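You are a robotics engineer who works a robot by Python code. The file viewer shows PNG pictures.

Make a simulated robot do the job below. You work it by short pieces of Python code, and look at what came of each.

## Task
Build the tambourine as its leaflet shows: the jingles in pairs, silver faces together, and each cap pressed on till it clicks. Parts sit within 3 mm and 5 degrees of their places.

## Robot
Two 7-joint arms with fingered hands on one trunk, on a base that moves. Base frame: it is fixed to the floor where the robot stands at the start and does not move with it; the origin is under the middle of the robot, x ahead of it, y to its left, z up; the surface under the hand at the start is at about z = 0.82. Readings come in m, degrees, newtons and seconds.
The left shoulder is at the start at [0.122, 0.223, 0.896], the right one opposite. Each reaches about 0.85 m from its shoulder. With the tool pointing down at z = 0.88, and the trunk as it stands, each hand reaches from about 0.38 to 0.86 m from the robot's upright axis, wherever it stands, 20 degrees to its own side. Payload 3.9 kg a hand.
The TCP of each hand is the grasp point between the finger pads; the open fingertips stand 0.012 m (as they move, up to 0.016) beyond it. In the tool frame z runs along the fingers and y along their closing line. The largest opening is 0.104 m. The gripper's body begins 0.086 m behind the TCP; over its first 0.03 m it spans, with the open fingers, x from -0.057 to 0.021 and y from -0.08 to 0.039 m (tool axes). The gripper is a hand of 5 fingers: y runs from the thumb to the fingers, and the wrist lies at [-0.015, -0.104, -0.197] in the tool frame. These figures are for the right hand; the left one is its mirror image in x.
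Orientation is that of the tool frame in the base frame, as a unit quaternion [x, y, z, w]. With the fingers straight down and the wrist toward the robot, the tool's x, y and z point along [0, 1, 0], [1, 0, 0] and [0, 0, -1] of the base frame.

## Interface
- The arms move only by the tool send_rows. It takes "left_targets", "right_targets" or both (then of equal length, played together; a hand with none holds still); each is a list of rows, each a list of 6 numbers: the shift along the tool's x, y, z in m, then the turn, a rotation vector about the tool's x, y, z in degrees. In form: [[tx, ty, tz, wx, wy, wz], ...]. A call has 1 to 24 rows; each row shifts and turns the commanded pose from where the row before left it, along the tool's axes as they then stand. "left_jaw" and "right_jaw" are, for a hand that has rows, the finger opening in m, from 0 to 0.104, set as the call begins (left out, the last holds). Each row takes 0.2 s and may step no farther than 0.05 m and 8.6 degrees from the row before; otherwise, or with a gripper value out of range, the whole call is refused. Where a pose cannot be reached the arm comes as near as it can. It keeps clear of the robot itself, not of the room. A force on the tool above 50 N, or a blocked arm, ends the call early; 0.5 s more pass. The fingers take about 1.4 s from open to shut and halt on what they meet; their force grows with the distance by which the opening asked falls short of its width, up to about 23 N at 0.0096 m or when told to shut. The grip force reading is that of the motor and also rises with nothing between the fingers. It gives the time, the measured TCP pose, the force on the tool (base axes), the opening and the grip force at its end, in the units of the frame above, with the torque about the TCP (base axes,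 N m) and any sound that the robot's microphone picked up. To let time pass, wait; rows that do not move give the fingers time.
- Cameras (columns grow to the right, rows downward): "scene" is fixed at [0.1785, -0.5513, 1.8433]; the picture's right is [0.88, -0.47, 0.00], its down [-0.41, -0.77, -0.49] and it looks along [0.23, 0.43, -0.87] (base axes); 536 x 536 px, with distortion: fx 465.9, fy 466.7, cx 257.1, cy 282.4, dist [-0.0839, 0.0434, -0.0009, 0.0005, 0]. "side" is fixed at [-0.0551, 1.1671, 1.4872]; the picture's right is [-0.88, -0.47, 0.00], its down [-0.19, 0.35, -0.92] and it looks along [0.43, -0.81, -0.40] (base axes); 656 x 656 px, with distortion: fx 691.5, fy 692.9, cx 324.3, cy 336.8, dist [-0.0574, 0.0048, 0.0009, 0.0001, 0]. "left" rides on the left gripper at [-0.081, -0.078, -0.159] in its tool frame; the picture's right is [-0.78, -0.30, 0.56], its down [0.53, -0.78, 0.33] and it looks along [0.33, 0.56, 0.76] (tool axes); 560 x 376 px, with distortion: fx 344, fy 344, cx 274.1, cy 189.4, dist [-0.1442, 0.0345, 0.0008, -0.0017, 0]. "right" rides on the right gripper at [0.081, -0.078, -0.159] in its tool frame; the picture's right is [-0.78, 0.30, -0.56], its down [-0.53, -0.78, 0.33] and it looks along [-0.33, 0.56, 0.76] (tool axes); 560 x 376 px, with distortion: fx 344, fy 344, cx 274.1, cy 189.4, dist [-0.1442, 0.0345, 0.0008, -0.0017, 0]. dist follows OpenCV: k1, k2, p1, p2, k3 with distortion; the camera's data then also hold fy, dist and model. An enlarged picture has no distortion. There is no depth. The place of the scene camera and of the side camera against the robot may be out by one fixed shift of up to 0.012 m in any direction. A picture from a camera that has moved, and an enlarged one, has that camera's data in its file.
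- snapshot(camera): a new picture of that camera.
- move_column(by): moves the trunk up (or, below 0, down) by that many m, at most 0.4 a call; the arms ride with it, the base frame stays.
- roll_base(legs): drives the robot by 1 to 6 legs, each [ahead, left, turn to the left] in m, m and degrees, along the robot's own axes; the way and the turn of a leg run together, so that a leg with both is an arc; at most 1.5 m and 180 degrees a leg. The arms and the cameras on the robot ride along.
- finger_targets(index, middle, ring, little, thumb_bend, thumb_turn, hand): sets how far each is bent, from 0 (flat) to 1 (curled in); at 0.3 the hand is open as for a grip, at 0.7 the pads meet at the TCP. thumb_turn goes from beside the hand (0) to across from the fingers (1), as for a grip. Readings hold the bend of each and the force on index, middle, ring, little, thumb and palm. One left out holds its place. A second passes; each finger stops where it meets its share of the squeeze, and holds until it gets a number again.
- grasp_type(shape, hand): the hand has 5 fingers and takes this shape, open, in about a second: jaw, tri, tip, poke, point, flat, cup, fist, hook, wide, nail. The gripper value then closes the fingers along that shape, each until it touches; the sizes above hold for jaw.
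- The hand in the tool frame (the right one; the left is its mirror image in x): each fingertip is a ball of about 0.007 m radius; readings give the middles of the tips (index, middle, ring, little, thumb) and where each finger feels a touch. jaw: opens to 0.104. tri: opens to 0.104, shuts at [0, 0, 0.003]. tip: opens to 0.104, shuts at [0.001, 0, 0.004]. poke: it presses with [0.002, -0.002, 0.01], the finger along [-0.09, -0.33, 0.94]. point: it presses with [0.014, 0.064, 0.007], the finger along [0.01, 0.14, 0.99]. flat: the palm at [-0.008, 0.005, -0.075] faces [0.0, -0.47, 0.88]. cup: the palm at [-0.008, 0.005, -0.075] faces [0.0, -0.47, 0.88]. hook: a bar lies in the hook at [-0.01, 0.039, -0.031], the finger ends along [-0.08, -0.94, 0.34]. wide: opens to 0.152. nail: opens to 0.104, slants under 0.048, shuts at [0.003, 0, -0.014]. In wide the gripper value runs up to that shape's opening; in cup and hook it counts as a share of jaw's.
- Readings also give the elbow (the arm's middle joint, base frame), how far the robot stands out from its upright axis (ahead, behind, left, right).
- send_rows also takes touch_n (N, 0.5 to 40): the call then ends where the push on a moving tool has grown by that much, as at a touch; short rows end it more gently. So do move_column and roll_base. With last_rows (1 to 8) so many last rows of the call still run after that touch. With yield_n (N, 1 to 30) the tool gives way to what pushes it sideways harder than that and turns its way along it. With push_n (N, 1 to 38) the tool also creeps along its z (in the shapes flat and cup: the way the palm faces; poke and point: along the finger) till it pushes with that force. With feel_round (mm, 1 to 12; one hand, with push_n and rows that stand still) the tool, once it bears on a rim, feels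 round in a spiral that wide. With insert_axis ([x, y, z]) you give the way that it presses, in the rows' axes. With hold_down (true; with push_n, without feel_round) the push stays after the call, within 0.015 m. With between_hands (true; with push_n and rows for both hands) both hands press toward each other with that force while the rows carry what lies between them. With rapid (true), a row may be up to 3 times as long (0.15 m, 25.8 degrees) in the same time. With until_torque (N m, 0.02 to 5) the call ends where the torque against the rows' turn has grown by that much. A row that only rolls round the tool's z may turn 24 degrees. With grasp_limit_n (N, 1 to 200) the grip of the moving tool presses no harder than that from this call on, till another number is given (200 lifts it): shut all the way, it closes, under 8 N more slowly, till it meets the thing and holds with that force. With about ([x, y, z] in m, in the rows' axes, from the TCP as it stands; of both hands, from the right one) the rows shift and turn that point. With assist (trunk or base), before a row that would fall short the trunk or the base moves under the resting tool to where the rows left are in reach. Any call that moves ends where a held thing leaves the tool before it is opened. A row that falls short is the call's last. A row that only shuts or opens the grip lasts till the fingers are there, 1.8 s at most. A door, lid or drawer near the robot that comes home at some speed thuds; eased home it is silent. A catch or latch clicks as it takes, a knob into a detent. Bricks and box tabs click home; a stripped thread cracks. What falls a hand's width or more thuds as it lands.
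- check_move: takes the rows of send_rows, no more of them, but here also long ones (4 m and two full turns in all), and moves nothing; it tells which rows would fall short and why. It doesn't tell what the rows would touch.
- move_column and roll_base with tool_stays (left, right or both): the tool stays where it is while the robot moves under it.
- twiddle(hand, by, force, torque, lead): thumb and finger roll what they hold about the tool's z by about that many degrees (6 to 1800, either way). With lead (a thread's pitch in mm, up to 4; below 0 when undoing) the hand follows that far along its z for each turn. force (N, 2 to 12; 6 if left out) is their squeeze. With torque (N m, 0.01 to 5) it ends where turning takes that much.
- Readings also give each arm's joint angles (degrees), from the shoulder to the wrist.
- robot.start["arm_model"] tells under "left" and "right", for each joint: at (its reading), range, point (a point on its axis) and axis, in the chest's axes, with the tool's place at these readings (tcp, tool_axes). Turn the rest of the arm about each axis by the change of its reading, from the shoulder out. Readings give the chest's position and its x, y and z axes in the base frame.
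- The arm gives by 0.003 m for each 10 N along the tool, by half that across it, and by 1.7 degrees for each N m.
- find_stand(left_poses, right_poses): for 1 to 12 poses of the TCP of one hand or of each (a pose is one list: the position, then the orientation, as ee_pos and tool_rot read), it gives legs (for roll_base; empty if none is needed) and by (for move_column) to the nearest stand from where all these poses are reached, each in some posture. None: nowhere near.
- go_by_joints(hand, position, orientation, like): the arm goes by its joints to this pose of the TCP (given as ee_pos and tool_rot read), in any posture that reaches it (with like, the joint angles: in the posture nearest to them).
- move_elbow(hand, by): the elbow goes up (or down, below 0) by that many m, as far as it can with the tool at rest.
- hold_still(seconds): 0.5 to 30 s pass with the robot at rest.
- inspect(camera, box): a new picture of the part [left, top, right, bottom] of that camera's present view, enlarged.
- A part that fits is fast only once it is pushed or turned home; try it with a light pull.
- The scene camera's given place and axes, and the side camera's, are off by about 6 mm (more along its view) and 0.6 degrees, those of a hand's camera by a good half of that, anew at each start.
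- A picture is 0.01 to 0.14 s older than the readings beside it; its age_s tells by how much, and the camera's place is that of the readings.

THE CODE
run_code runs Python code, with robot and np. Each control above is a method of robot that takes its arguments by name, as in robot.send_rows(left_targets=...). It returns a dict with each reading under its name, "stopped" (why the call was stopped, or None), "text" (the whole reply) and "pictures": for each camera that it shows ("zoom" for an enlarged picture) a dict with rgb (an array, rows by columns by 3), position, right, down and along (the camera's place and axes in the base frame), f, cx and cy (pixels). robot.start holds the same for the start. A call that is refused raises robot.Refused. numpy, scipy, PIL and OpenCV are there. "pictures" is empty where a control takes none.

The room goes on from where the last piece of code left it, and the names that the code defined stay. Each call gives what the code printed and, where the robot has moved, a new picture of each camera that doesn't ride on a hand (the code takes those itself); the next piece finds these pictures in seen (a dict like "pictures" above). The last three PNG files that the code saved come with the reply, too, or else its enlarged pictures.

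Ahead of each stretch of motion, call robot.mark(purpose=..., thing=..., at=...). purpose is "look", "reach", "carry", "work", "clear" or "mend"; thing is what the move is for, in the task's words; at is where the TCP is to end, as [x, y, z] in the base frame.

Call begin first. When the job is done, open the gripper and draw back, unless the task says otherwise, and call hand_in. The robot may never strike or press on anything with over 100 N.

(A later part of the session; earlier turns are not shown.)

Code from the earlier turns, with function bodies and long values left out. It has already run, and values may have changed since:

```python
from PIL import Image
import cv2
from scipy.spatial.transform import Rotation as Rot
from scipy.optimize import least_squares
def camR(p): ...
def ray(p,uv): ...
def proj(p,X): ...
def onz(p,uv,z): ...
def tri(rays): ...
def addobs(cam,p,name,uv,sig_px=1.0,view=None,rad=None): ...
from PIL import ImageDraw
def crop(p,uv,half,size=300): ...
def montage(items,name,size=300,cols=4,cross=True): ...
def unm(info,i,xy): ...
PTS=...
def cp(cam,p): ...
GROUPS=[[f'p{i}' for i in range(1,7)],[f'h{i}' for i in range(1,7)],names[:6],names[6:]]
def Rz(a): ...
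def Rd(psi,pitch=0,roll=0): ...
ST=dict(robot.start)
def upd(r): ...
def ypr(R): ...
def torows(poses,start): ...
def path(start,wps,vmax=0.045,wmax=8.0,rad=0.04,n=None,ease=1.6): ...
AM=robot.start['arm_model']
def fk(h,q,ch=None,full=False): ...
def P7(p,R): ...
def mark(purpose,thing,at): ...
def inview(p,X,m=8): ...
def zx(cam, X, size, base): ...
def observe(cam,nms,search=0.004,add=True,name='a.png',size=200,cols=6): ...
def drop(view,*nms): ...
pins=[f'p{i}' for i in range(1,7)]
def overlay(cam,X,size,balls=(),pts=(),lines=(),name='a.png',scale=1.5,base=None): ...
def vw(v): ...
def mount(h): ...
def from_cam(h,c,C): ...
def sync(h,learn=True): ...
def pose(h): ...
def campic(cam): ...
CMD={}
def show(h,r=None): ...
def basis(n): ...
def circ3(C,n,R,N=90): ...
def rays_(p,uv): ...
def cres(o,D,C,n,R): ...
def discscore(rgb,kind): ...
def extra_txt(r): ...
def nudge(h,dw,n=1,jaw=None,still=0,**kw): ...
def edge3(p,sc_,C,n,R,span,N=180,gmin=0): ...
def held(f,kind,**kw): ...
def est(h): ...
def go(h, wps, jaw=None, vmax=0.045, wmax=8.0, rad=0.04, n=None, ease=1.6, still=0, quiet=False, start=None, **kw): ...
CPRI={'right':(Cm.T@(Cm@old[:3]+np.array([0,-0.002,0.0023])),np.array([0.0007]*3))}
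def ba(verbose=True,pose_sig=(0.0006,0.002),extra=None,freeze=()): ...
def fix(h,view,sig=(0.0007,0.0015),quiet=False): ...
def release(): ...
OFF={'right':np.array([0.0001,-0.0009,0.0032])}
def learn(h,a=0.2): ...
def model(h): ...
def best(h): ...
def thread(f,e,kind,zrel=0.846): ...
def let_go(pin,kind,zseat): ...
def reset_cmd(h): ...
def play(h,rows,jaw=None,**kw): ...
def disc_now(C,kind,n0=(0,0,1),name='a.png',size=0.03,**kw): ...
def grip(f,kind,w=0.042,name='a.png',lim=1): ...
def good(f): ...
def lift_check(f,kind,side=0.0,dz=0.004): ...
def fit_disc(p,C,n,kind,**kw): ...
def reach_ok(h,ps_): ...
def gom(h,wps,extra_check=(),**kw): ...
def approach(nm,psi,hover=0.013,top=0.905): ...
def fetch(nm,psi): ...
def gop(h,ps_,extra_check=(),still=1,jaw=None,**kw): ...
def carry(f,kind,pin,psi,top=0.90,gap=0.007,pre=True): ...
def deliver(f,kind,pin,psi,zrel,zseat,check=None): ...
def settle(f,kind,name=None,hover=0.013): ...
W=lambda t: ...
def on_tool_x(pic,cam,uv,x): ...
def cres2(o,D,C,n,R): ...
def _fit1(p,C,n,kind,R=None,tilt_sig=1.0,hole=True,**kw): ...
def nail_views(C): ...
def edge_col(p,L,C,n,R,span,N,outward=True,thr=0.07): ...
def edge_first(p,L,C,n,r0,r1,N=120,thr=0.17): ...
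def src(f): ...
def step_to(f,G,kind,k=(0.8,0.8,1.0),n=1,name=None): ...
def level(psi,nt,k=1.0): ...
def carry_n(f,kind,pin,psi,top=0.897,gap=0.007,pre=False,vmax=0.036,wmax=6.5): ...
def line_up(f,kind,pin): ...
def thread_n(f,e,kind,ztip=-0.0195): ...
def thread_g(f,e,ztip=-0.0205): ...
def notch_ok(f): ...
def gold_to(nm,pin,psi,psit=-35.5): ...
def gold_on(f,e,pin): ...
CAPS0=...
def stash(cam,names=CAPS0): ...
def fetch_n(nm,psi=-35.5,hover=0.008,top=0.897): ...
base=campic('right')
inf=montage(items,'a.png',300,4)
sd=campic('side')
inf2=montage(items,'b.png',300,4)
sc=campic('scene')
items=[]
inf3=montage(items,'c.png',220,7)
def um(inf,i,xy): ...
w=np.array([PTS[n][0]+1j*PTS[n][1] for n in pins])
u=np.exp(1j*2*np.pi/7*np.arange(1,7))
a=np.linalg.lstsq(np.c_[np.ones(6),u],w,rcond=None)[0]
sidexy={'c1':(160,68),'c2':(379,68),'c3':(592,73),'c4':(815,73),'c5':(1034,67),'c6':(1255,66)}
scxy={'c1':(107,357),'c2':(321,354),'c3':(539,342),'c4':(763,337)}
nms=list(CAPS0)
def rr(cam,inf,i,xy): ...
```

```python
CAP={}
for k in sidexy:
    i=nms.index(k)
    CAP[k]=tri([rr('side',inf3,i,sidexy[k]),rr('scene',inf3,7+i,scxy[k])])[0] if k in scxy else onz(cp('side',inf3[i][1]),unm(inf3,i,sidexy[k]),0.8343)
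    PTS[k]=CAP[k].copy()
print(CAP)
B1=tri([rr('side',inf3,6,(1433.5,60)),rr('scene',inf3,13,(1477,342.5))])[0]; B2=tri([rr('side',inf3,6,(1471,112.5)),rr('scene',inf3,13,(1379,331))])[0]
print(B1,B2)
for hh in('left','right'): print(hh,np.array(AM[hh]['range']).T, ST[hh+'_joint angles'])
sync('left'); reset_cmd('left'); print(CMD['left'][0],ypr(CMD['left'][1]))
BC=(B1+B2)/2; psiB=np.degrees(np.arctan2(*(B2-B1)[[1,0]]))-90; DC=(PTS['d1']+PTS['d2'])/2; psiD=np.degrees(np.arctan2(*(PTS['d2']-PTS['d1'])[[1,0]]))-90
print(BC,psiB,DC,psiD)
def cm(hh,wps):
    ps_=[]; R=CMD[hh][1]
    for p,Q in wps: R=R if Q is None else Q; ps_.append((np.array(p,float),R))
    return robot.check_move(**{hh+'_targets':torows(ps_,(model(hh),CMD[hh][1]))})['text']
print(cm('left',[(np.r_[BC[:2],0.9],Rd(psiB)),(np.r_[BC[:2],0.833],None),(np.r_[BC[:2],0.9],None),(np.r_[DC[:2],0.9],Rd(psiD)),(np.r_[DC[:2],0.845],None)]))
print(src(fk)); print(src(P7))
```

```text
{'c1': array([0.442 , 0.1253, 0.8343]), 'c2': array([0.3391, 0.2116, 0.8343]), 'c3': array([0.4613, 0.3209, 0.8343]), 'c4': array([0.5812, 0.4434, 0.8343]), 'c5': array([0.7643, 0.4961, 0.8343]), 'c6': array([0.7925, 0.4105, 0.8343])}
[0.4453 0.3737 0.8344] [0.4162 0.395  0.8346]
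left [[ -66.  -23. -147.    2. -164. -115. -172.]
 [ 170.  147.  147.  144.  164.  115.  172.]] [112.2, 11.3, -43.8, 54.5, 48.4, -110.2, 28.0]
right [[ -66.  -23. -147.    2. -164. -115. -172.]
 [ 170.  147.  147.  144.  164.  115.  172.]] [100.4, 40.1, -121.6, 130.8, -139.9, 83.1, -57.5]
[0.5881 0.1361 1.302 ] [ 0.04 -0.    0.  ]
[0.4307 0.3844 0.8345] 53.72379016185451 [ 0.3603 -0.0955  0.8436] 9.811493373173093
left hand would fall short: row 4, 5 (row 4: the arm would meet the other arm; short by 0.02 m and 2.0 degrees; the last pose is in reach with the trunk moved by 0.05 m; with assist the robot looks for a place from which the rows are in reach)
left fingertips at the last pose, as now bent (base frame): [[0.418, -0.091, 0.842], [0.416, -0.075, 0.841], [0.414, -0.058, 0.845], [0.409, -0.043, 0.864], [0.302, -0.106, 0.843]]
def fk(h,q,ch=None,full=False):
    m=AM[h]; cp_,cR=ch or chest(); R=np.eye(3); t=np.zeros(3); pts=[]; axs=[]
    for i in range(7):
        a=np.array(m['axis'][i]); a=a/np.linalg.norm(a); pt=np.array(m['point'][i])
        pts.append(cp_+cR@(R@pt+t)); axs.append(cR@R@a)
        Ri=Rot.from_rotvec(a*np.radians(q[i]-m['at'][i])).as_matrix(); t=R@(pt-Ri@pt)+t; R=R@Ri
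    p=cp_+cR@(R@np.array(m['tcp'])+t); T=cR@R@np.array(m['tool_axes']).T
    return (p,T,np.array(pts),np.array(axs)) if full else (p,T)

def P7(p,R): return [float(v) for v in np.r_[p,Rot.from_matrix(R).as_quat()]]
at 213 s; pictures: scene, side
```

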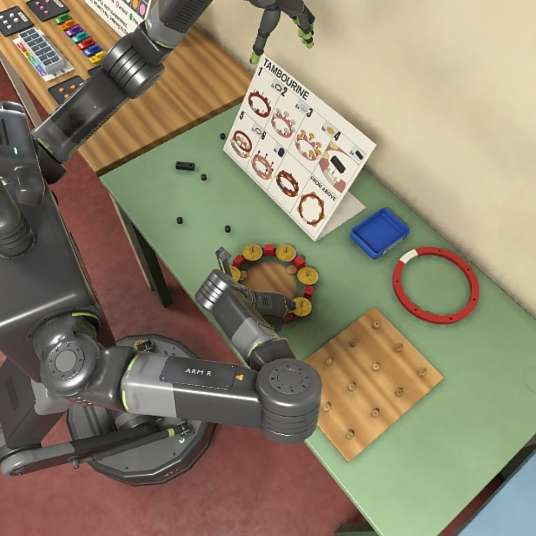

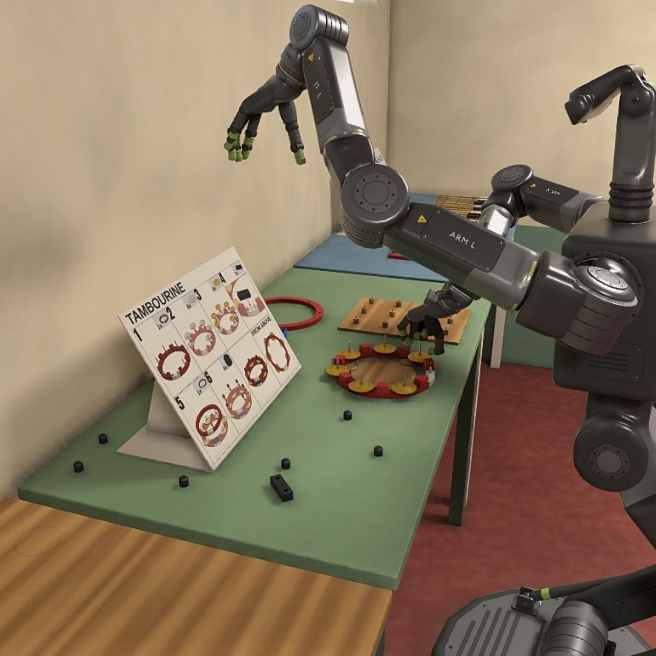

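```python
hs=[f'h{i}' for i in range(1,7)]
def ringfit(names):
    w=np.array([PTS[n][0]+1j*PTS[n][1] for n in names]); u=np.exp(1j*2*np.pi/7*np.arange(1,7)); a=np.linalg.lstsq(np.c_[np.ones(6),u],w,rcond=None)[0]
    return np.array([a[0].real,a[0].imag]),np.degrees(np.angle(a[1])),abs(a[1])
UC,UA,_=ringfit(hs); FC,FA,_=ringfit(pins); print(UC,UA,FC,FA%360,PTS['h1'])
TURN=(FA-UA)%360; print(TURN)
ev=lambda a:np.array([np.cos(np.radians(a)),np.sin(np.radians(a))])
for al in (98,112,124,136,163,175):
    ps=al-180; g=np.r_[UC+0.1*ev(al),0.832]; q=np.r_[FC+0.1*ev(al+TURN),0.86]
    t=cm('right',[(model('right')+[0,0,0.06],None),(g+[0,0,0.06],Rd(ps)),(g,None),(g+[0,0,0.07],None),(q+[0,0,0.04],Rd(ps+TURN)),(q,None)])
    print(al,ps,g.round(3),q.round(3),t.split('\n')[0])
    print('   ',robot.find_stand(right_poses=[P7(g,Rd(ps)),P7(q,Rd(ps+TURN))])['text'][:300])
```

```text
[ 0.8331 -0.2743] 98.0233428401322 [ 0.4571 -0.0788] 189.58368244081382 [ 0.747  -0.2236  0.8312]
91.56033960068163
98 -82 [ 0.819 -0.175  0.832] [ 0.358 -0.095  0.86 ] right hand would fall short: row 2, 3, 4, 5 (row 2: the arm is stretched; short by 0.118 m and 18.0 degrees; another posture of the arm reaches the last pose; with assist the robot looks for a place from which the rows are in reach)
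    legs: [[0.15, 0.075, 0.0], [0.0, 0.0, 60.0]]
by: 0.1
112 -68 [ 0.796 -0.182  0.832] [ 0.365 -0.119  0.86 ] right hand would fall short: row 2, 3, 4, 5 (row 2: the arm is stretched; short by 0.083 m and 10.0 degrees; another posture of the arm reaches the last pose; with assist the robot looks for a place from which the rows are in reach)
    legs: [[0.075, 0.15, 0.0], [0.0, 0.0, 60.0]]
by: 0.0
124 -56 [ 0.777 -0.191  0.832] [ 0.376 -0.137  0.86 ] right hand would fall short: row 2, 3, 4, 5 (row 2: the arm is stretched; short by 0.052 m and 5.0 degrees; another posture of the arm reaches the last pose; with assist the robot looks for a place from which the rows are in reach)
    legs: [[0.0, 0.0, 60.0]]
by: -0.2
136 -44 [ 0.761 -0.205  0.832] [ 0.39  -0.153  0.86 ] right hand would fall short: row 2, 3, 4 (row 2: the arm is stretched; short by 0.022 m and 2.0 degrees; another posture of the arm reaches the last pose; with assist the robot looks for a place from which the rows are in reach)
    legs: [[0.225, 0.075, 0.0]]
by: 0.1
163 -17 [ 0.737 -0.245  0.832] [ 0.43  -0.175  0.86 ] right hand would fall short: row 5, 6 (row 5: joint 7 at its end (1 is at the shoulder); short by 0.124 m and 36.0 degrees; another posture of the arm reaches the last pose; with assist the robot looks for a place from which the rows are in reach)
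    legs: [[0.075, 0.0, 0.0]]
by: -0.1
175 -5 [ 0.733 -0.266  0.832] [ 0.451 -0.179  0.86 ] right hand would fall short: row 5, 6 (row 5: joint 7 at its end (1 is at the shoulder); short by 0.196 m and 61.0 degrees; another posture of the arm reaches the last pose; with assist the robot looks for a place from which the rows are in reach)
    legs: [[0.075, 0.0, 0.0]]
by: -0.1
at 213 s; pictures: scene, side
```

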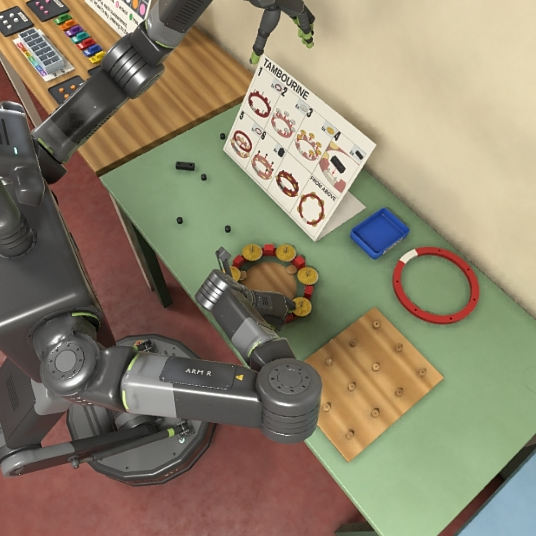

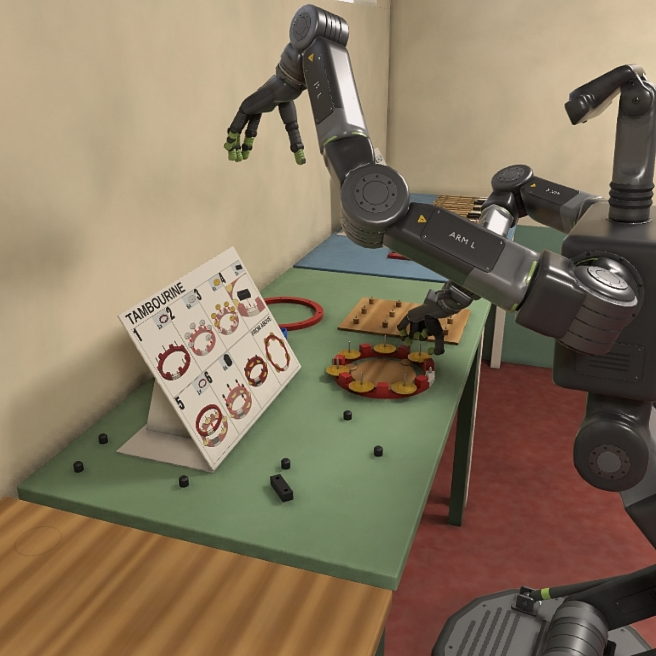

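```python
def play2(rowsL,rowsR,jl=None,jr=None,**kw):
    n=max(len(rowsL),len(rowsR)); rowsL=rowsL+[[0.]*6]*(n-len(rowsL)); rowsR=rowsR+[[0.]*6]*(n-len(rowsR))
    for i in range(0,n,24):
        a=dict(left_targets=rowsL[i:i+24],right_targets=rowsR[i:i+24])
        if i==0:
            if jl is not None: a['left_jaw']=float(jl)
            if jr is not None: a['right_jaw']=float(jr)
        r=upd(robot.send_rows(**a,**kw))
        for hh,rows in(('left',rowsL),('right',rowsR)):
            p,R=CMD[hh]
            for w in rows[i:i+24]: p=p+R@np.array(w[:3]); R=R@Rot.from_rotvec(w[3:],degrees=True).as_matrix()
            CMD[hh]=(p,R)
        if r['stopped']: break
    for hh in('left','right'):
        sync(hh)
        if r['stopped']: reset_cmd(hh)
    return r
def rows_for(hh,wps,**pk):
    ps_=path((model(hh),CMD[hh][1]),wps,**pk); return torows(ps_,(model(hh),CMD[hh][1])),ps_
L='left'
gB=np.r_[BC[:2],0.833]
rl,psl=rows_for(L,[(np.r_[BC[:2],0.93],Rd(psiB)),(gB+[0,0,0.035],Rd(psiB))],vmax=0.045,wmax=8,rad=0.05,ease=2.2)
p=model('right'); rrr,psr=rows_for('right',[(np.r_[p[:2],0.91],None),(np.array([0.68,-0.25,0.93]),Rd(-45))],vmax=0.04,wmax=8,rad=0.03,ease=2.2)
n=max(len(rl),len(rrr)); t=robot.check_move(left_targets=rl+[[0.]*6]*(n-len(rl)),right_targets=rrr+[[0.]*6]*(n-len(rrr)))['text']; print(len(rl),len(rrr),t)
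if t.startswith('every row'):
    mark('reach','grip block',gB)
    upd(robot.grasp_type(shape='tri',hand='left'))
    r=play2(rl+[[0.]*6],rrr,jl=0.040); show(L,r); show('right'); learn(L); learn('right')
    print(ST['left_fingertips'],ST['left_joint angles'])
    b=robot.snapshot(camera='left')['pictures']['left']; Image.fromarray(b['rgb']).resize((1120,752),Image.LANCZOS).save('a.png')
    b=robot.snapshot(camera='right')['pictures']['right']; Image.fromarray(b['rgb']).resize((1120,752),Image.LANCZOS).save('b.png')
```

```text
15 11 every row is in reach
left fingertips at the last pose, as now bent (base frame): [[0.47, 0.428, 0.865], [0.457, 0.439, 0.864], [0.443, 0.449, 0.868], [0.43, 0.456, 0.887], [0.396, 0.337, 0.866]]
right fingertips at the last pose, as now bent (base frame): [[0.702, -0.27, 0.945], [0.67, -0.253, 0.979], [0.657, -0.262, 0.988], [0.648, -0.27, 0.994], [0.658, -0.227, 0.946]]
[218.3] left [0.4288 0.3833 0.8683] ypr [53.67  0.22 -0.09] F [-0.4, -1.1, 0.4] w 0.0395 g 0.0 ff [0.0, 0.0, 0.1, 0.0, 0.0, 0.0] stop None {}
    true-cmd mm [-1.92 -1.08  0.28] deg [-0.23  0.05 -0.05]
[218.3] right [ 0.6803 -0.2513  0.9289] ypr [-44.54  -0.36  -0.05] F [0.3, -0.6, 0.2] w 0.0461 g 0.0 ff [0.0, 0.0, 0.0, 0.0, 0.1, 0.0] stop None 
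    true-cmd mm [-0.61 -0.38 -1.22] deg [-0.29 -0.22  0.46]
[[-0.009, 0.0278, 0.0046], [0.0091, 0.0257, 0.0046], [0.0255, -0.0071, -0.0547], [0.0361, -0.0082, -0.0619], [0.0, -0.0277, 0.0037]] [77.9, 71.1, -88.0, 120.7, 43.4, -91.4, 106.2]
at 218 s; pictures: scene, side, a.png, b.png
```

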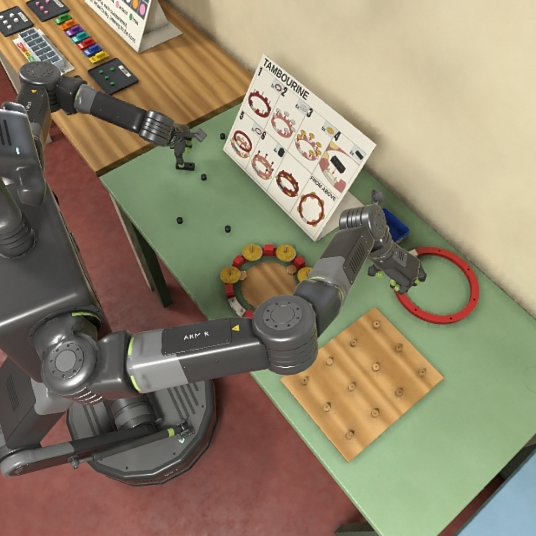

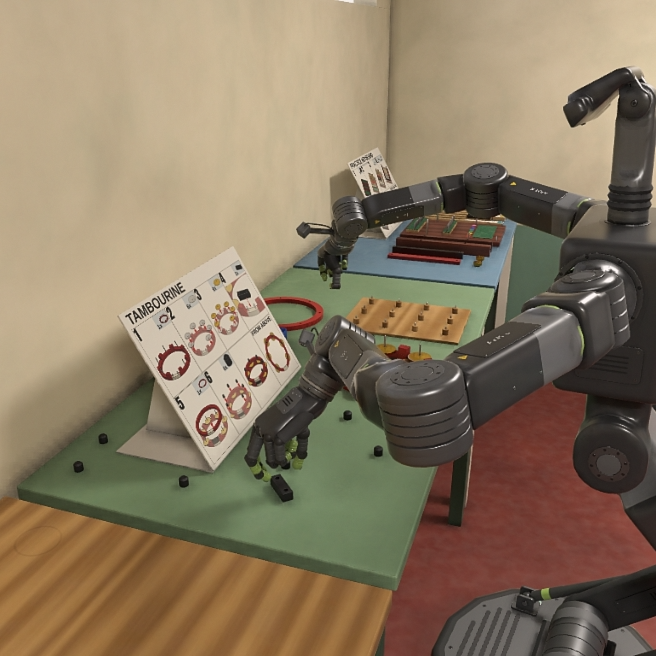

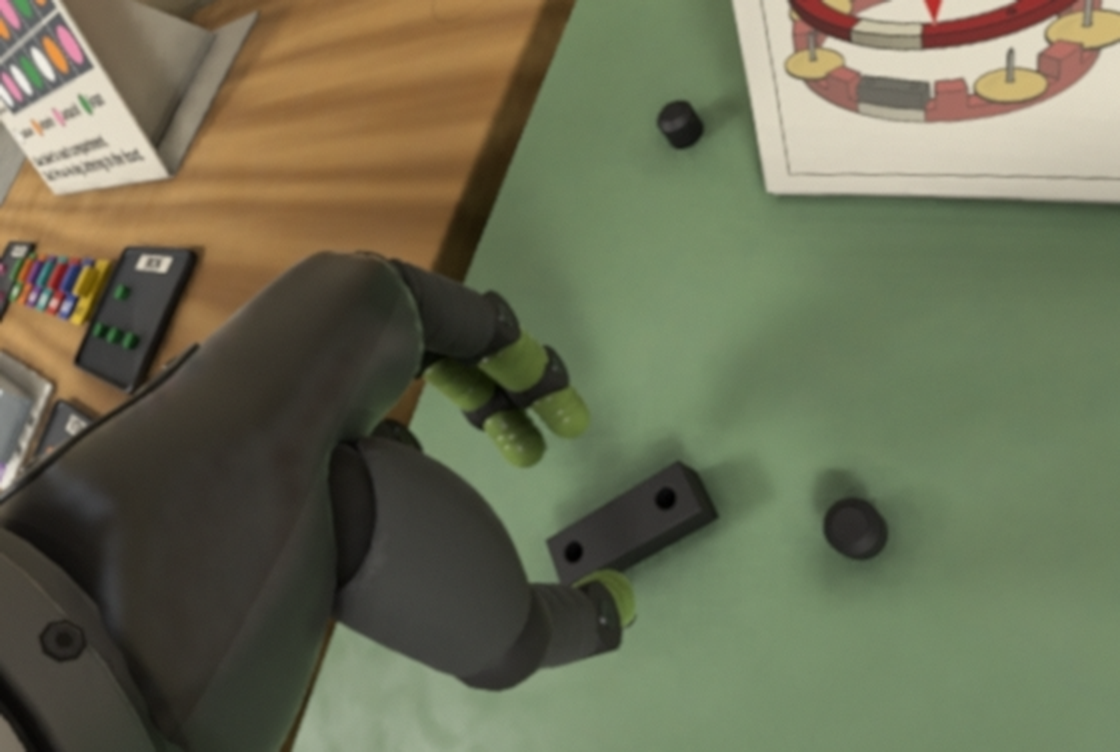

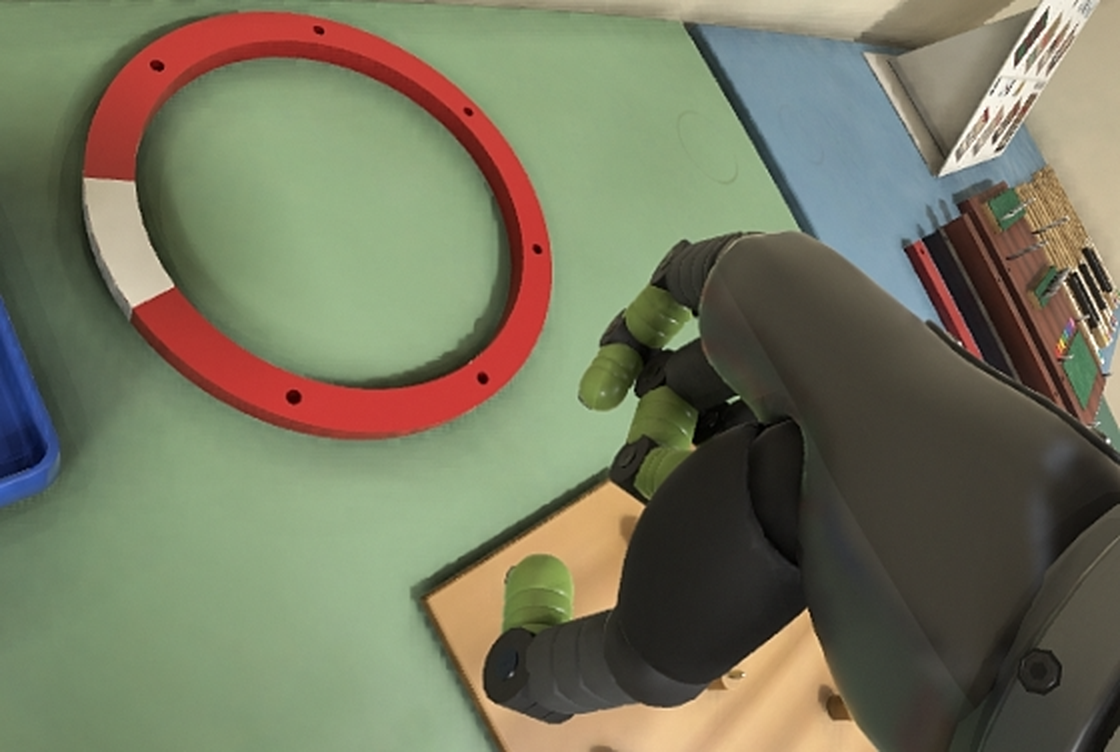

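```python
from scipy.ndimage import map_coordinates, gaussian_filter
TZ=0.8193
def cap_pts(n=48):
    t=np.linspace(0,2*np.pi,n,endpoint=False); c=np.c_[np.cos(t),np.sin(t),0*t]
    return np.r_[c*0.005,c*0.008+[0,0,-0.003],c*0.008+[0,0,-0.015]]
CAPM=cap_pts()
def fit_hull(pc,M,X0,R0_=np.eye(3),sig_p=(0.01,0.01,0.0003),sig_r=(1e-5,1e-5,1e-5),spans=(0.005,0.0015,0.0008),thr=8,name=None,scale=1.5,Rp=np.eye(3)):
    g=gaussian_filter(pc['rgb'].astype(float)[:,:,1],1.0); k=pc['f']/((X0-pc['position'])@camR(pc)[:,2]); x=np.zeros(6)
    W=lambda x:X0+Rp@x[:3]+M@(Rot.from_rotvec(Rp@x[3:]).as_matrix()@R0_).T
    for span in spans:
        uv=proj(pc,W(x)); hull=cv2.convexHull(uv.astype(np.float32),returnPoints=False)[:,0]; A=hull; B=np.roll(hull,-1); c0=uv[hull].mean(0); S=[]
        per=np.linalg.norm(uv[B]-uv[A],axis=1); cum=np.r_[0,np.cumsum(per)]
        for s in np.linspace(0,cum[-1],120,endpoint=False):
            i=min(np.searchsorted(cum,s,side='right')-1,len(A)-1); u=(s-cum[i])/max(per[i],1e-9); d=(uv[B[i]]-uv[A[i]])/max(per[i],1e-9); n=np.array([d[1],-d[0]]); q=uv[A[i]]*(1-u)+uv[B[i]]*u
            if n@(q-c0)<0: n=-n
            ts=np.arange(-span*k-0.0007*k,span*k+0.0007*k,0.5); pr=map_coordinates(g,[q[1]+ts*n[1],q[0]+ts*n[0]],order=1,mode='nearest'); w=max(int(0.0005*k/0.5),2)
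            gr=(np.log(pr[2*w:]+15)-np.log(pr[:-2*w]+15))*(pr[:-2*w]<75); j=gr.argmax()
            if pr[j+2*w]-pr[j]<thr or j in(0,len(gr)-1): continue
            lo,hi=max(j-w,0),min(j+3*w+1,len(pr)); seg=pr[lo:hi]; mid=(seg[0]+seg[-1])/2; kk=np.argmax(seg>mid)
            if kk==0: continue
            t=ts[lo+kk-1]+0.5*(mid-seg[kk-1])/(seg[kk]-seg[kk-1]); S.append((A[i],B[i],u,n,q+t*n))
        if len(S)<12: return None
        a=np.array([s[0] for s in S]); b=np.array([s[1] for s in S]); u=np.array([s[2] for s in S])[:,None]; N=np.array([s[3] for s in S]); E=np.array([s[4] for s in S])
        def rs(x):
            uv=proj(pc,W(x)); return np.r_[(((uv[a]*(1-u)+uv[b]*u)-E)*N).sum(1)/k/0.0002,x[:3]/np.array(sig_p)*3,x[3:]/np.array(sig_r)*3]
        if span==spans[0]: x=least_squares(rs,x,loss='soft_l1',x_scale=0.001).x
        x=least_squares(rs,x,loss='cauchy',x_scale=0.001).x
    r=rs(x)[:-6]*0.0002; inl=np.abs(r)<0.0004
    out=dict(X=X0+Rp@x[:3],R=Rot.from_rotvec(Rp@x[3:]).as_matrix()@R0_,k=int(inl.sum()),rms=np.sqrt((r[inl]**2).mean()) if inl.any() else 1,bias=np.median(r),x=x)
    im=Image.fromarray(pc['rgb']).resize((int(pc['rgb'].shape[1]*scale),int(pc['rgb'].shape[0]*scale)),Image.LANCZOS); d=ImageDraw.Draw(im)
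    uv=(proj(pc,W(x))+0.5)*scale-0.5; hl=cv2.convexHull(uv.astype(np.float32))[:,0]; d.line([tuple(v) for v in np.r_[hl,hl[:1]]],fill=(0,255,255))
    for (u_,v_),ii in zip((E+0.5)*scale-0.5,inl): d.ellipse([u_-1,v_-1,u_+1,v_+1],fill=(255,0,0) if ii else (255,255,0))
    out['im']=im
    if name: im.save(name)
    return out
def cap_obs(cam,nm,base=None,view=None,add=True,span=0.005):
    base=base or campic(cam); X=PTS[nm]
    if not inview(cp(cam,base),X): return None
    p=zx(cam,X-[0,0,0.007],0.02,base); pc=cp(cam,p); o=fit_hull(pc,CAPM,X,spans=(span,0.0015,0.0008),scale=1)
    if o is None: return None
    print('  ',cam,nm,((o['X']-X)*1000).round(2),'k',o['k'],'rms',round(o['rms']*1000,2),'bias',round(o['bias']*1000,2))
    uv=proj(pc,o['X'])[0]; kk=p['f']/((X-pc['position'])@camR(pc)[:,2])
    if add and o['k']>70: addobs(cam,p,nm,uv,max(1.0,0.00012*kk),view=view)
    o['tile']=(cam+nm,dict(rgb=np.array(o['im'])),proj(pc,o['X']-[0,0,0.007])[0],0.016*kk); return o
tiles=[]
for cam in('side','scene'):
    base=campic(cam)
    for nm in CAP:
        if cam=='scene' and nm in('c5','c6'): continue
        if cam=='side' and nm=='c3': continue
        o=cap_obs(cam,nm,base,view=cam+'_c',span=0.002)
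        if o: tiles.append(o['tile'])
base=campic('left')
for nm in('c3','c4'):
    o=cap_obs('left',nm,base,view='left0',span=0.007)
    if o: tiles.append(o['tile'])
montage(tiles,'a.png',220,6,cross=False)
PTS['b1']=B1.copy(); PTS['b2']=B2.copy()
pzB,im=overlay('left',BC,0.03,pts=[B1,B2],name='b.png')
v,o=observe('right',hs,search=0.002,name='c.png')
```

```text
side c1 [-0.23 -0.19 -0.02] k 120 rms 0.09 bias 0.06
   side c2 [-0.26 -0.11 -0.02] k 120 rms 0.09 bias 0.08
   side c4 [ 0.18  0.39 -0.02] k 120 rms 0.07 bias 0.05
   side c5 [ 1.44  0.6  -0.02] k 120 rms 0.1 bias 0.09
   side c6 [ 1.17 -0.06 -0.02] k 120 rms 0.09 bias 0.07
   scene c1 [-0.14 -1.08 -0.02] k 112 rms 0.17 bias 0.16
   scene c2 [-0.21 -0.49 -0.03] k 114 rms 0.19 bias 0.16
   scene c3 [-0.06  0.15 -0.03] k 119 rms 0.16 bias 0.14
   scene c4 [ 0.22  0.83 -0.02] k 120 rms 0.16 bias 0.13
   left c3 [-0.39 -2.25 -0.02] k 109 rms 0.09 bias 0.02
   left c4 [ 0.13 -0.57 -2.05] k 120 rms 0.04 bias 0.01
right23 h1:[ 0.38 -1.31] h2:[ 0.48 -1.1 ] h3:[ 0.49 -0.97] h4:[ 0.33 -1.11] h5:[ 0.3  -1.23] h6:[ 0.29 -1.37]
at 218 s; pictures: a.png, b.png, c.png
```

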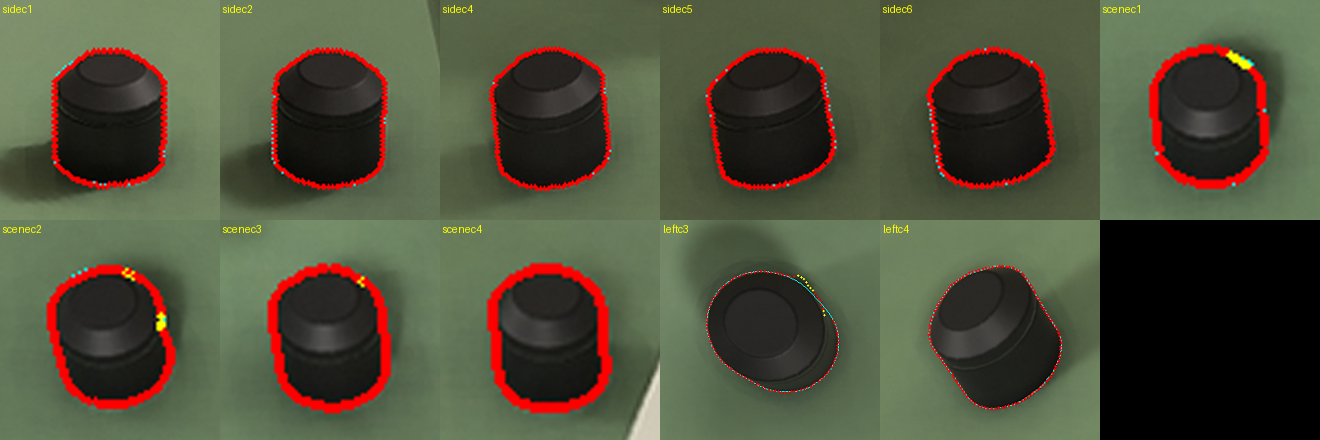

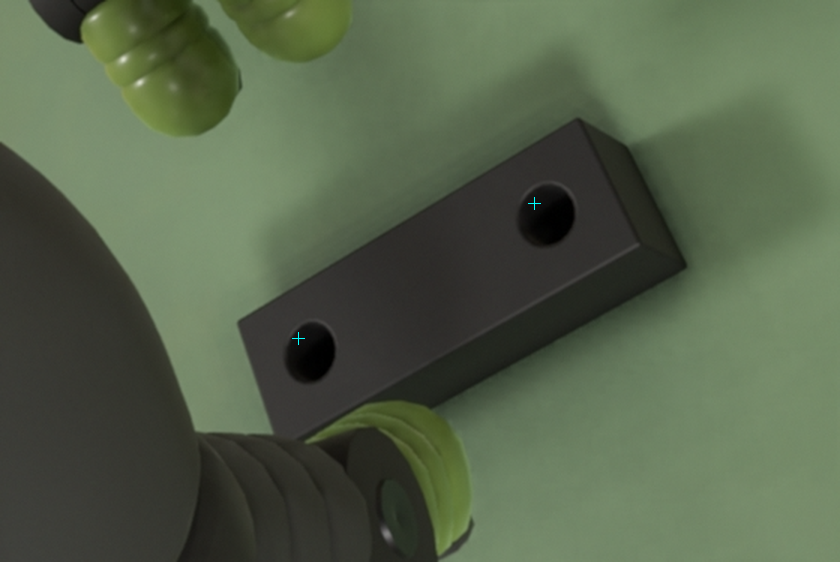

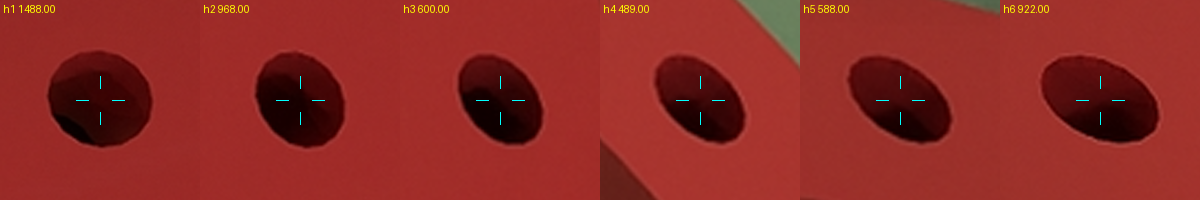

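```python
u15=lambda xy:(np.array(xy,float)+0.5)/1.5-0.5
addobs('left',pzB,'b1',u15((547,214)),1.2,view='left0'); addobs('left',pzB,'b2',u15((310,352)),1.2,view='left0')
for nm,sxy,cxy in(('b1',(1433.5,60),(1477,342.5)),('b2',(1471,112.5),(1379,331))):
    addobs('side',inf3[6][1],nm,unm(inf3,6,sxy),1.0,view='side_b'); addobs('scene',inf3[13][1],nm,unm(inf3,13,cxy),1.0,view='scene_b')
GROUPS+= [list(CAP),['b1','b2']]
print(CPRI)
def xtra(g): return np.array([(g('c1')[2]-(g('h1')[2]+0.003))/0.0004,(np.linalg.norm(g('b1')-g('b2'))-0.036)/0.0001])
ba(extra=xtra)
for n in list(CAP)+['b1','b2','d1','d2']+pins+hs: print(n,PTS[n].round(4))
pc=cp('left',pzB); zb=PTS['b1'][2]
cs=[onz(pc,u15(xy),zb) for xy in((580,118),(639,244),(238,324))]
print('w',np.linalg.norm(cs[0]-cs[1]),'l',np.linalg.norm(cs[0]-cs[2]),'hole',np.linalg.norm(onz(pc,u15((518,216)),zb)-onz(pc,u15((576,212)),zb)))
for dz in(0.014,0.015,0.016): print(dz,(proj(pc,cs[1]-[0,0,dz])[0]+0.5)*1.5-0.5)
```

```text
{'right': (array([-0.0022,  0.0051,  0.0003]), array([0.0007, 0.0007, 0.0007]))}
scene [ -8.3   9.2 -11.8] [-0.21  0.06 -0.22] +- [1.8 1.6 1.2] [0.07 0.09 0.07] rms mm 0.09
side [11.4 -1.9  0.2] [ 0.07 -0.13  0.01] +- [2.2 1.2 2. ] [0.04 0.08 0.07] rms mm 0.29
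right [-2.1  4.   0.6] [-0.04  0.1  -0.08] +- [0.5 0.6 0.6] [0.07 0.06 0.07] rms mm 0.07
left [-1.1 -0.6  0.9] [ 0.16  0.02 -0.  ] +- [1.3 1.3 1.1] [0.21 0.21 0.17] rms mm 0.07
R 0.02492611683062092 cost 40.506540736278865 134
 out side0 g00 [ 0.3 -1. ]
 out side0 g01 [ 0.6 -0.8]
c1 [0.4421 0.1243 0.8338]
c2 [0.3391 0.2111 0.8338]
c3 [0.4616 0.3206 0.8338]
c4 [0.5817 0.4437 0.8338]
c5 [0.7662 0.4964 0.8338]
c6 [0.794  0.4102 0.8338]
b1 [0.4455 0.3736 0.8341]
b2 [0.4164 0.3948 0.8341]
d1 [ 0.3632 -0.1133  0.8435]
d2 [ 0.3571 -0.0778  0.8435]
p1 [ 0.4084 -0.1664  0.8674]
p2 [ 0.4951 -0.1714  0.8673]
p3 [ 0.5531 -0.1067  0.8673]
p4 [ 0.5387 -0.0212  0.8674]
p5 [0.4628 0.0209 0.8674]
p6 [ 0.3825 -0.0122  0.8674]
h1 [ 0.747  -0.2241  0.8308]
h2 [ 0.7397 -0.3104  0.8308]
h3 [ 0.8026 -0.3701  0.8308]
h4 [ 0.8886 -0.358   0.8308]
h5 [ 0.9327 -0.2833  0.8308]
h6 [ 0.9018 -0.2023  0.8308]
w 0.017260788165713407 l 0.05376509556450164 hole 0.007573625237703604
0.014 [682.8039 265.3989]
0.015 [685.7658 266.8458]
0.016 [688.7067 268.2825]
at 218 s; pictures: none, as the robot has not moved
```

```python
BLK=np.array([[x,y,z] for x in(-0.027,0.027) for y in(-0.0085,0.0085) for z in(0,-0.015)])
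BC=(PTS['b1']+PTS['b2'])/2; psiB=np.degrees(np.arctan2(*(PTS['b2']-PTS['b1'])[[1,0]]))-90
gB=np.r_[BC[:2],0.8335]; print(model(L),est(L)[0],gB,psiB)
OFF[L]=0.6*(est(L)[0]-CMD[L][0])
gom(L,[(gB,Rd(psiB))],vmax=0.016,ease=1.5)
r=play(L,[[0.]*6],jaw=0.004,grasp_limit_n=10); show(L,r); print(ST['left_fingertips'])
p,R=pose(L); pzB,im=overlay('left',BC,0.03,pts=[PTS['b1'],PTS['b2']],name='a.png')
```

```text
[0.4305 0.3842 0.8679] [0.4295 0.3835 0.8677] [0.431  0.3842 0.8335] 53.98273637643996
[219.5] left [0.4308 0.3843 0.835 ] ypr [54.01  0.38 -0.07] F [-0.4, -0.5, 0.1] w 0.0395 g 0.0 ff [0.0, 0.0, 0.0, 0.0, 0.1, 0.0] stop None {}
    true-cmd mm [-0.98 -0.37  1.33] deg [-0.35  0.16  0.03]
    rows 4 err mm [ 0.1 -0.3  0.3]
[221.2] left [0.4307 0.3844 0.8351] ypr [54.01  0.38 -0.09] F [0.8, 0.3, 1.2] w 0.0137 g 10.2 ff [4.5, 4.7, 0.0, 0.1, 9.0, 0.1] stop None {'left_touch': [[-0.0095, 0.0096, 0.0038], [0.0086, 0.0091, 0.0044], None, None, [-0.0004, -0.0084, 0.0038]]}
    true-cmd mm [-1.06 -0.31  1.4 ] deg [-0.36  0.15  0.03]
[[-0.0092, 0.0137, 0.0047], [0.0082, 0.0139, 0.0038], [0.0254, -0.0087, -0.06], [0.0359, -0.0078, -0.0663], [0.0005, -0.0145, 0.0025]]
at 221 s; pictures: scene, side, a.png
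```

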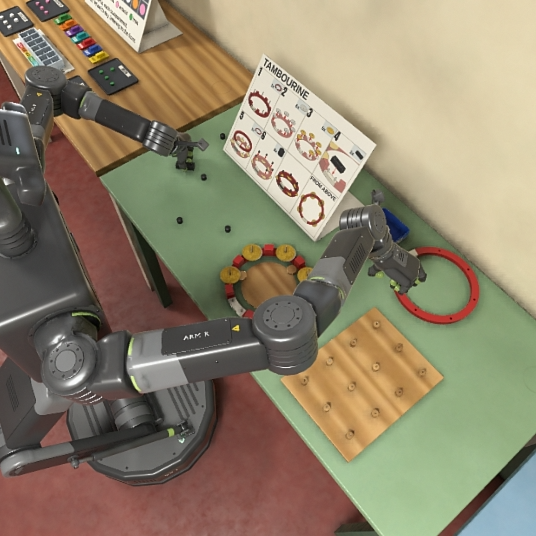

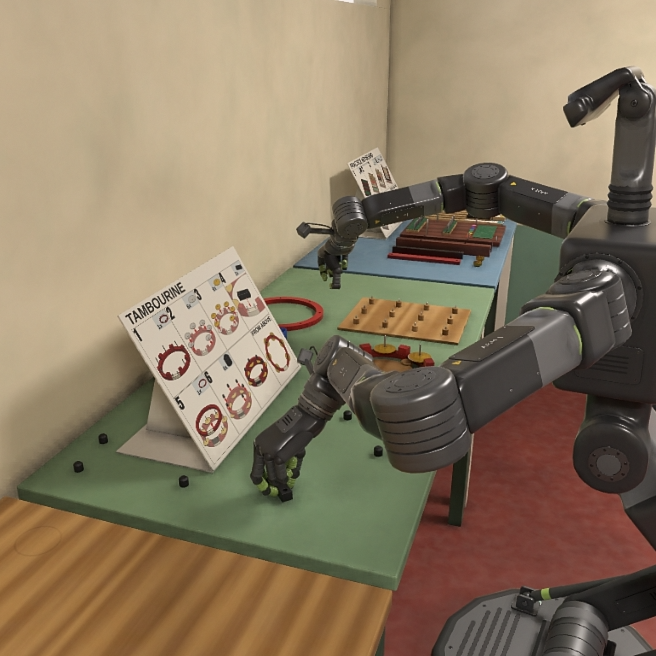

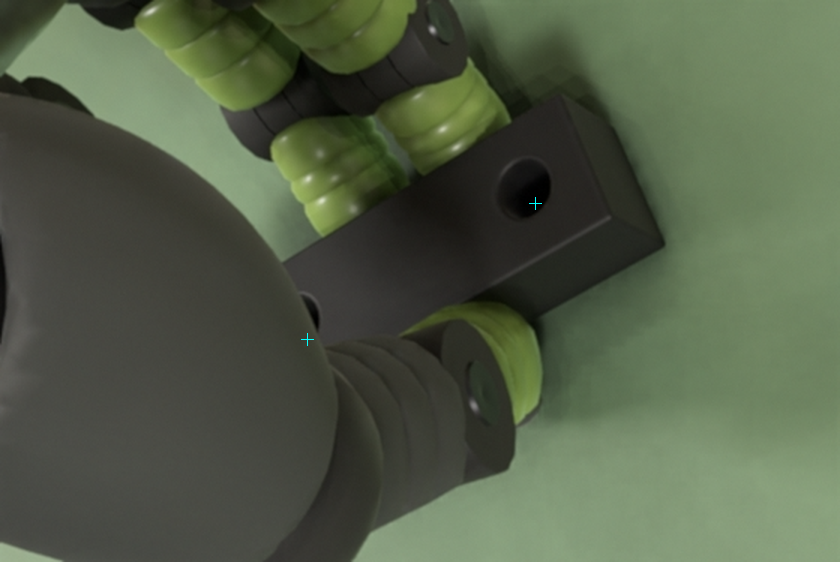

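```python
def edge_pts(pc,A,B,N=20,span=0.0015,sign=0):
    g=gaussian_filter(pc['rgb'].astype(float)[:,:,1],0.8); k=pc['f']/((A-pc['position'])@camR(pc)[:,2]); out=[]
    a,b=proj(pc,A)[0],proj(pc,B)[0]; d=(b-a)/np.linalg.norm(b-a); n=np.array([d[1],-d[0]])
    for u in np.linspace(0,1,N):
        q=a+(b-a)*u; ts=np.arange(-span*k,span*k,0.25); pr=map_coordinates(g,[q[1]+ts*n[1],q[0]+ts*n[0]],order=1,mode='nearest'); gr=np.abs(np.gradient(np.log(pr+15))); j=gr.argmax()
        if gr[j]>0.01 and 0<j<len(ts)-1: out.append(q+ts[j]*n)
    return np.array(out)
def block_pose(X0,R0_,name='a.png',hh='left',sig_p=(0.004,0.004,0.0015),sig_r=(0.03,0.03,0.08)):
    # block frame: x along the length toward the hole that the camera sees, z up, origin mid top
    p=zx(hh,X0,0.03,campic(hh)); pc=cp(hh,p); x=np.zeros(6)
    W=lambda x,M:X0+x[:3]+np.atleast_2d(M)@(Rot.from_rotvec(x[3:]).as_matrix()@R0_).T
    a,b,c=0.027,0.0085,0.015
    ED=[((-0.018,b,0),(0.025,b,0)),((a,b,-0.002),(a,b,-0.013)),((a,b-0.002,-c),(a,-b+0.002,-c)),((a-0.002,-b,-c),(0.012,-b,-c))]
    for span in(0.003,0.001,0.0006):
        E=[edge_pts(pc,*W(x,np.array(e)),span=span) for e in ED]
        H=W(x,[0.018,0,0])[0]; k=pc['f']/((H-pc['position'])@camR(pc)[:,2]); g=gaussian_filter(pc['rgb'].astype(float)[:,:,0],0.8); hp=[]
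        c3=circ3(H,(Rot.from_rotvec(x[3:]).as_matrix()@R0_)[:,2],0.0038,36)[:-1]; uv=proj(pc,c3); h0=proj(pc,H)[0]
        for q in uv:
            n=(q-h0)/np.linalg.norm(q-h0); ts=np.arange(-span*k,span*k,0.25); pr=map_coordinates(g,[q[1]+ts*n[1],q[0]+ts*n[0]],order=1); gr=np.gradient(pr); j=gr.argmax()
            if gr[j]>0.5 and 0<j<len(ts)-1: hp.append(q+ts[j]*n)
        hp=np.array(hp)
        def rs(x):
            r=[]
            for e,P_ in zip(ED,E):
                if not len(P_): continue
                A,B=proj(pc,W(x,np.array(e))); d=(B-A)/np.linalg.norm(B-A); r.append((P_-A)@[d[1],-d[0]]/k)
            Rr=Rot.from_rotvec(x[3:]).as_matrix()@R0_; H=W(x,[0.018,0,0])[0]
            for q in hp:
                o,d=ray(pc,q); Y=o+d*((H-o)@Rr[:,2])/(d@Rr[:,2]); r.append([np.linalg.norm(Y-H)-0.0037])
            return np.r_[np.concatenate(r)/0.00015,3*x[:3]/np.array(sig_p),3*x[3:]/np.array(sig_r)]
        x=least_squares(rs,x,loss='soft_l1',x_scale=0.001).x
    X=X0+x[:3]; R=Rot.from_rotvec(x[3:]).as_matrix()@R0_; tp,tR=pose(hh); r=rs(x)[:-6]
    o=dict(X=X,R=R,Xt=(X-tp)@tR,Rt=tR.T@R); print('   block',X,'yaw',round(np.degrees(np.arctan2(R[1,0],R[0,0])),2),'up',R[:,2].round(3),'tool mm',(o['Xt']*1000).round(1),'inl',(np.abs(r)<2).sum(),'of',len(r))
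    im=Image.fromarray(p['rgb']).resize((840,564),Image.LANCZOS); d=ImageDraw.Draw(im); T=lambda Y:[tuple(v) for v in (proj(pc,Y)+0.5)*1.5-0.5]
    d.line(T(W(x,np.array([[a,b,0],[a,-b,0],[-a,-b,0],[-a,b,0],[a,b,0],[a,b,-c],[a,-b,-c],[-a,-b,-c]]))),fill=(0,255,255))
    for s in(1,-1): d.line(T(circ3(W(x,[0.018*s,0,0])[0],R[:,2],0.0037)),fill=(0,255,255))
    for q in np.concatenate([e for e in E if len(e)]+[hp]): u,v=(q+0.5)*1.5-0.5; d.ellipse([u-1,v-1,u+1,v+1],fill=(255,0,0))
    if name: im.save(name)
    return o
ob=block_pose(BC+np.r_[0.002*ev(psiB),0],Rz(psiB-90-1.5))
```

```text
block [0.4321 0.3853 0.8369] yaw -36.52 up [0.04  0.025 0.999] tool mm [-0.6  1.5 -1.8] inl 99 of 106
at 221 s; pictures: a.png
```

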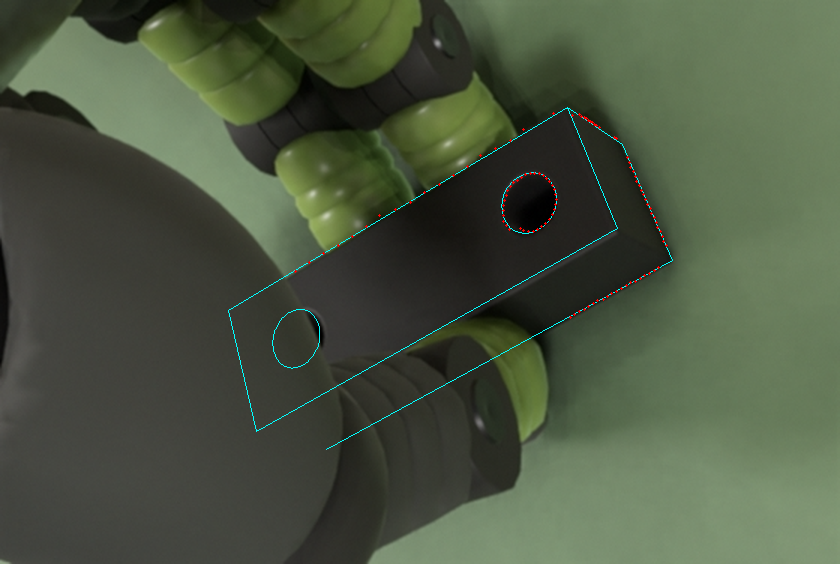

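```python
DC=(PTS['d1']+PTS['d2'])/2; aD=np.degrees(np.arctan2(*(PTS['d1']-PTS['d2'])[[1,0]]))
tp,tR=pose(L); Rb0=tR.T@Rz(-36.4); Rbt=Rot.from_matrix([ob['Rt'],ob['Rt'],Rb0]).mean().as_matrix(); Xt=np.array([-0.0002,0.0014,-0.0005])
Rg=Rz(aD)@Rbt.T; print(ypr(Rg))
tgt=DC+[0,0,0.015+0.006]-Rg@Xt; p=model(L)
mark('carry','grip block',tgt-[0,0,0.018])
ps_=path((p,CMD[L][1]),[(np.r_[p[:2],0.905],None),(np.r_[tgt[:2],0.915],Rg),(tgt,Rg)],vmax=0.04,wmax=7,rad=[0.03,0.025],ease=2.5)
r=gop(L,ps_,extra_check=[(tgt-[0,0,0.02],Rg)]); print(ST['left_joint angles'])
tp,tR=pose(L); ob=block_pose(tp+tR@Xt,tR@Rbt,name='a.png')
v,o=observe(L,pins+['d1','d2'],search=0.003,name='b.png')
b=robot.snapshot(camera='left')['pictures']['left']; Image.fromarray(b['rgb']).resize((1120,752),Image.LANCZOS).save('c.png')
```

```text
[10.25 -1.27 -0.76]
[226.0] left [ 0.3583 -0.0938  0.8673] ypr [10.37 -1.34 -0.78] F [0.1, 0.5, -0.1] w 0.0131 g 9.5 ff [4.3, 4.3, 0.1, 0.0, 8.7, 0.0] stop None {'left_touch': [[-0.0087, 0.0085, 0.0041], [0.0077, 0.0088, 0.0046], None, None, [-0.0004, -0.0091, 0.0027]]}
    true-cmd mm [-1.25  1.21  3.2 ] deg [-0.01 -0.07  0.13]
    rows 19 err mm [0.4 1.4 2.4]
[81.7, -2.4, -98.7, 108.9, 43.3, -105.9, 119.7]
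   block [ 0.3595 -0.0942  0.8695] yaw -81.19 up [0.003 0.014 1.   ] tool mm [-0.7  1.2 -2.2] inl 90 of 92
left24 p1:[0.   0.88] p2:[0.82 1.05] p3:[0.76 1.63] p4:[0.51 1.97]
at 226 s; pictures: scene, side, a.png, b.png, c.png
```

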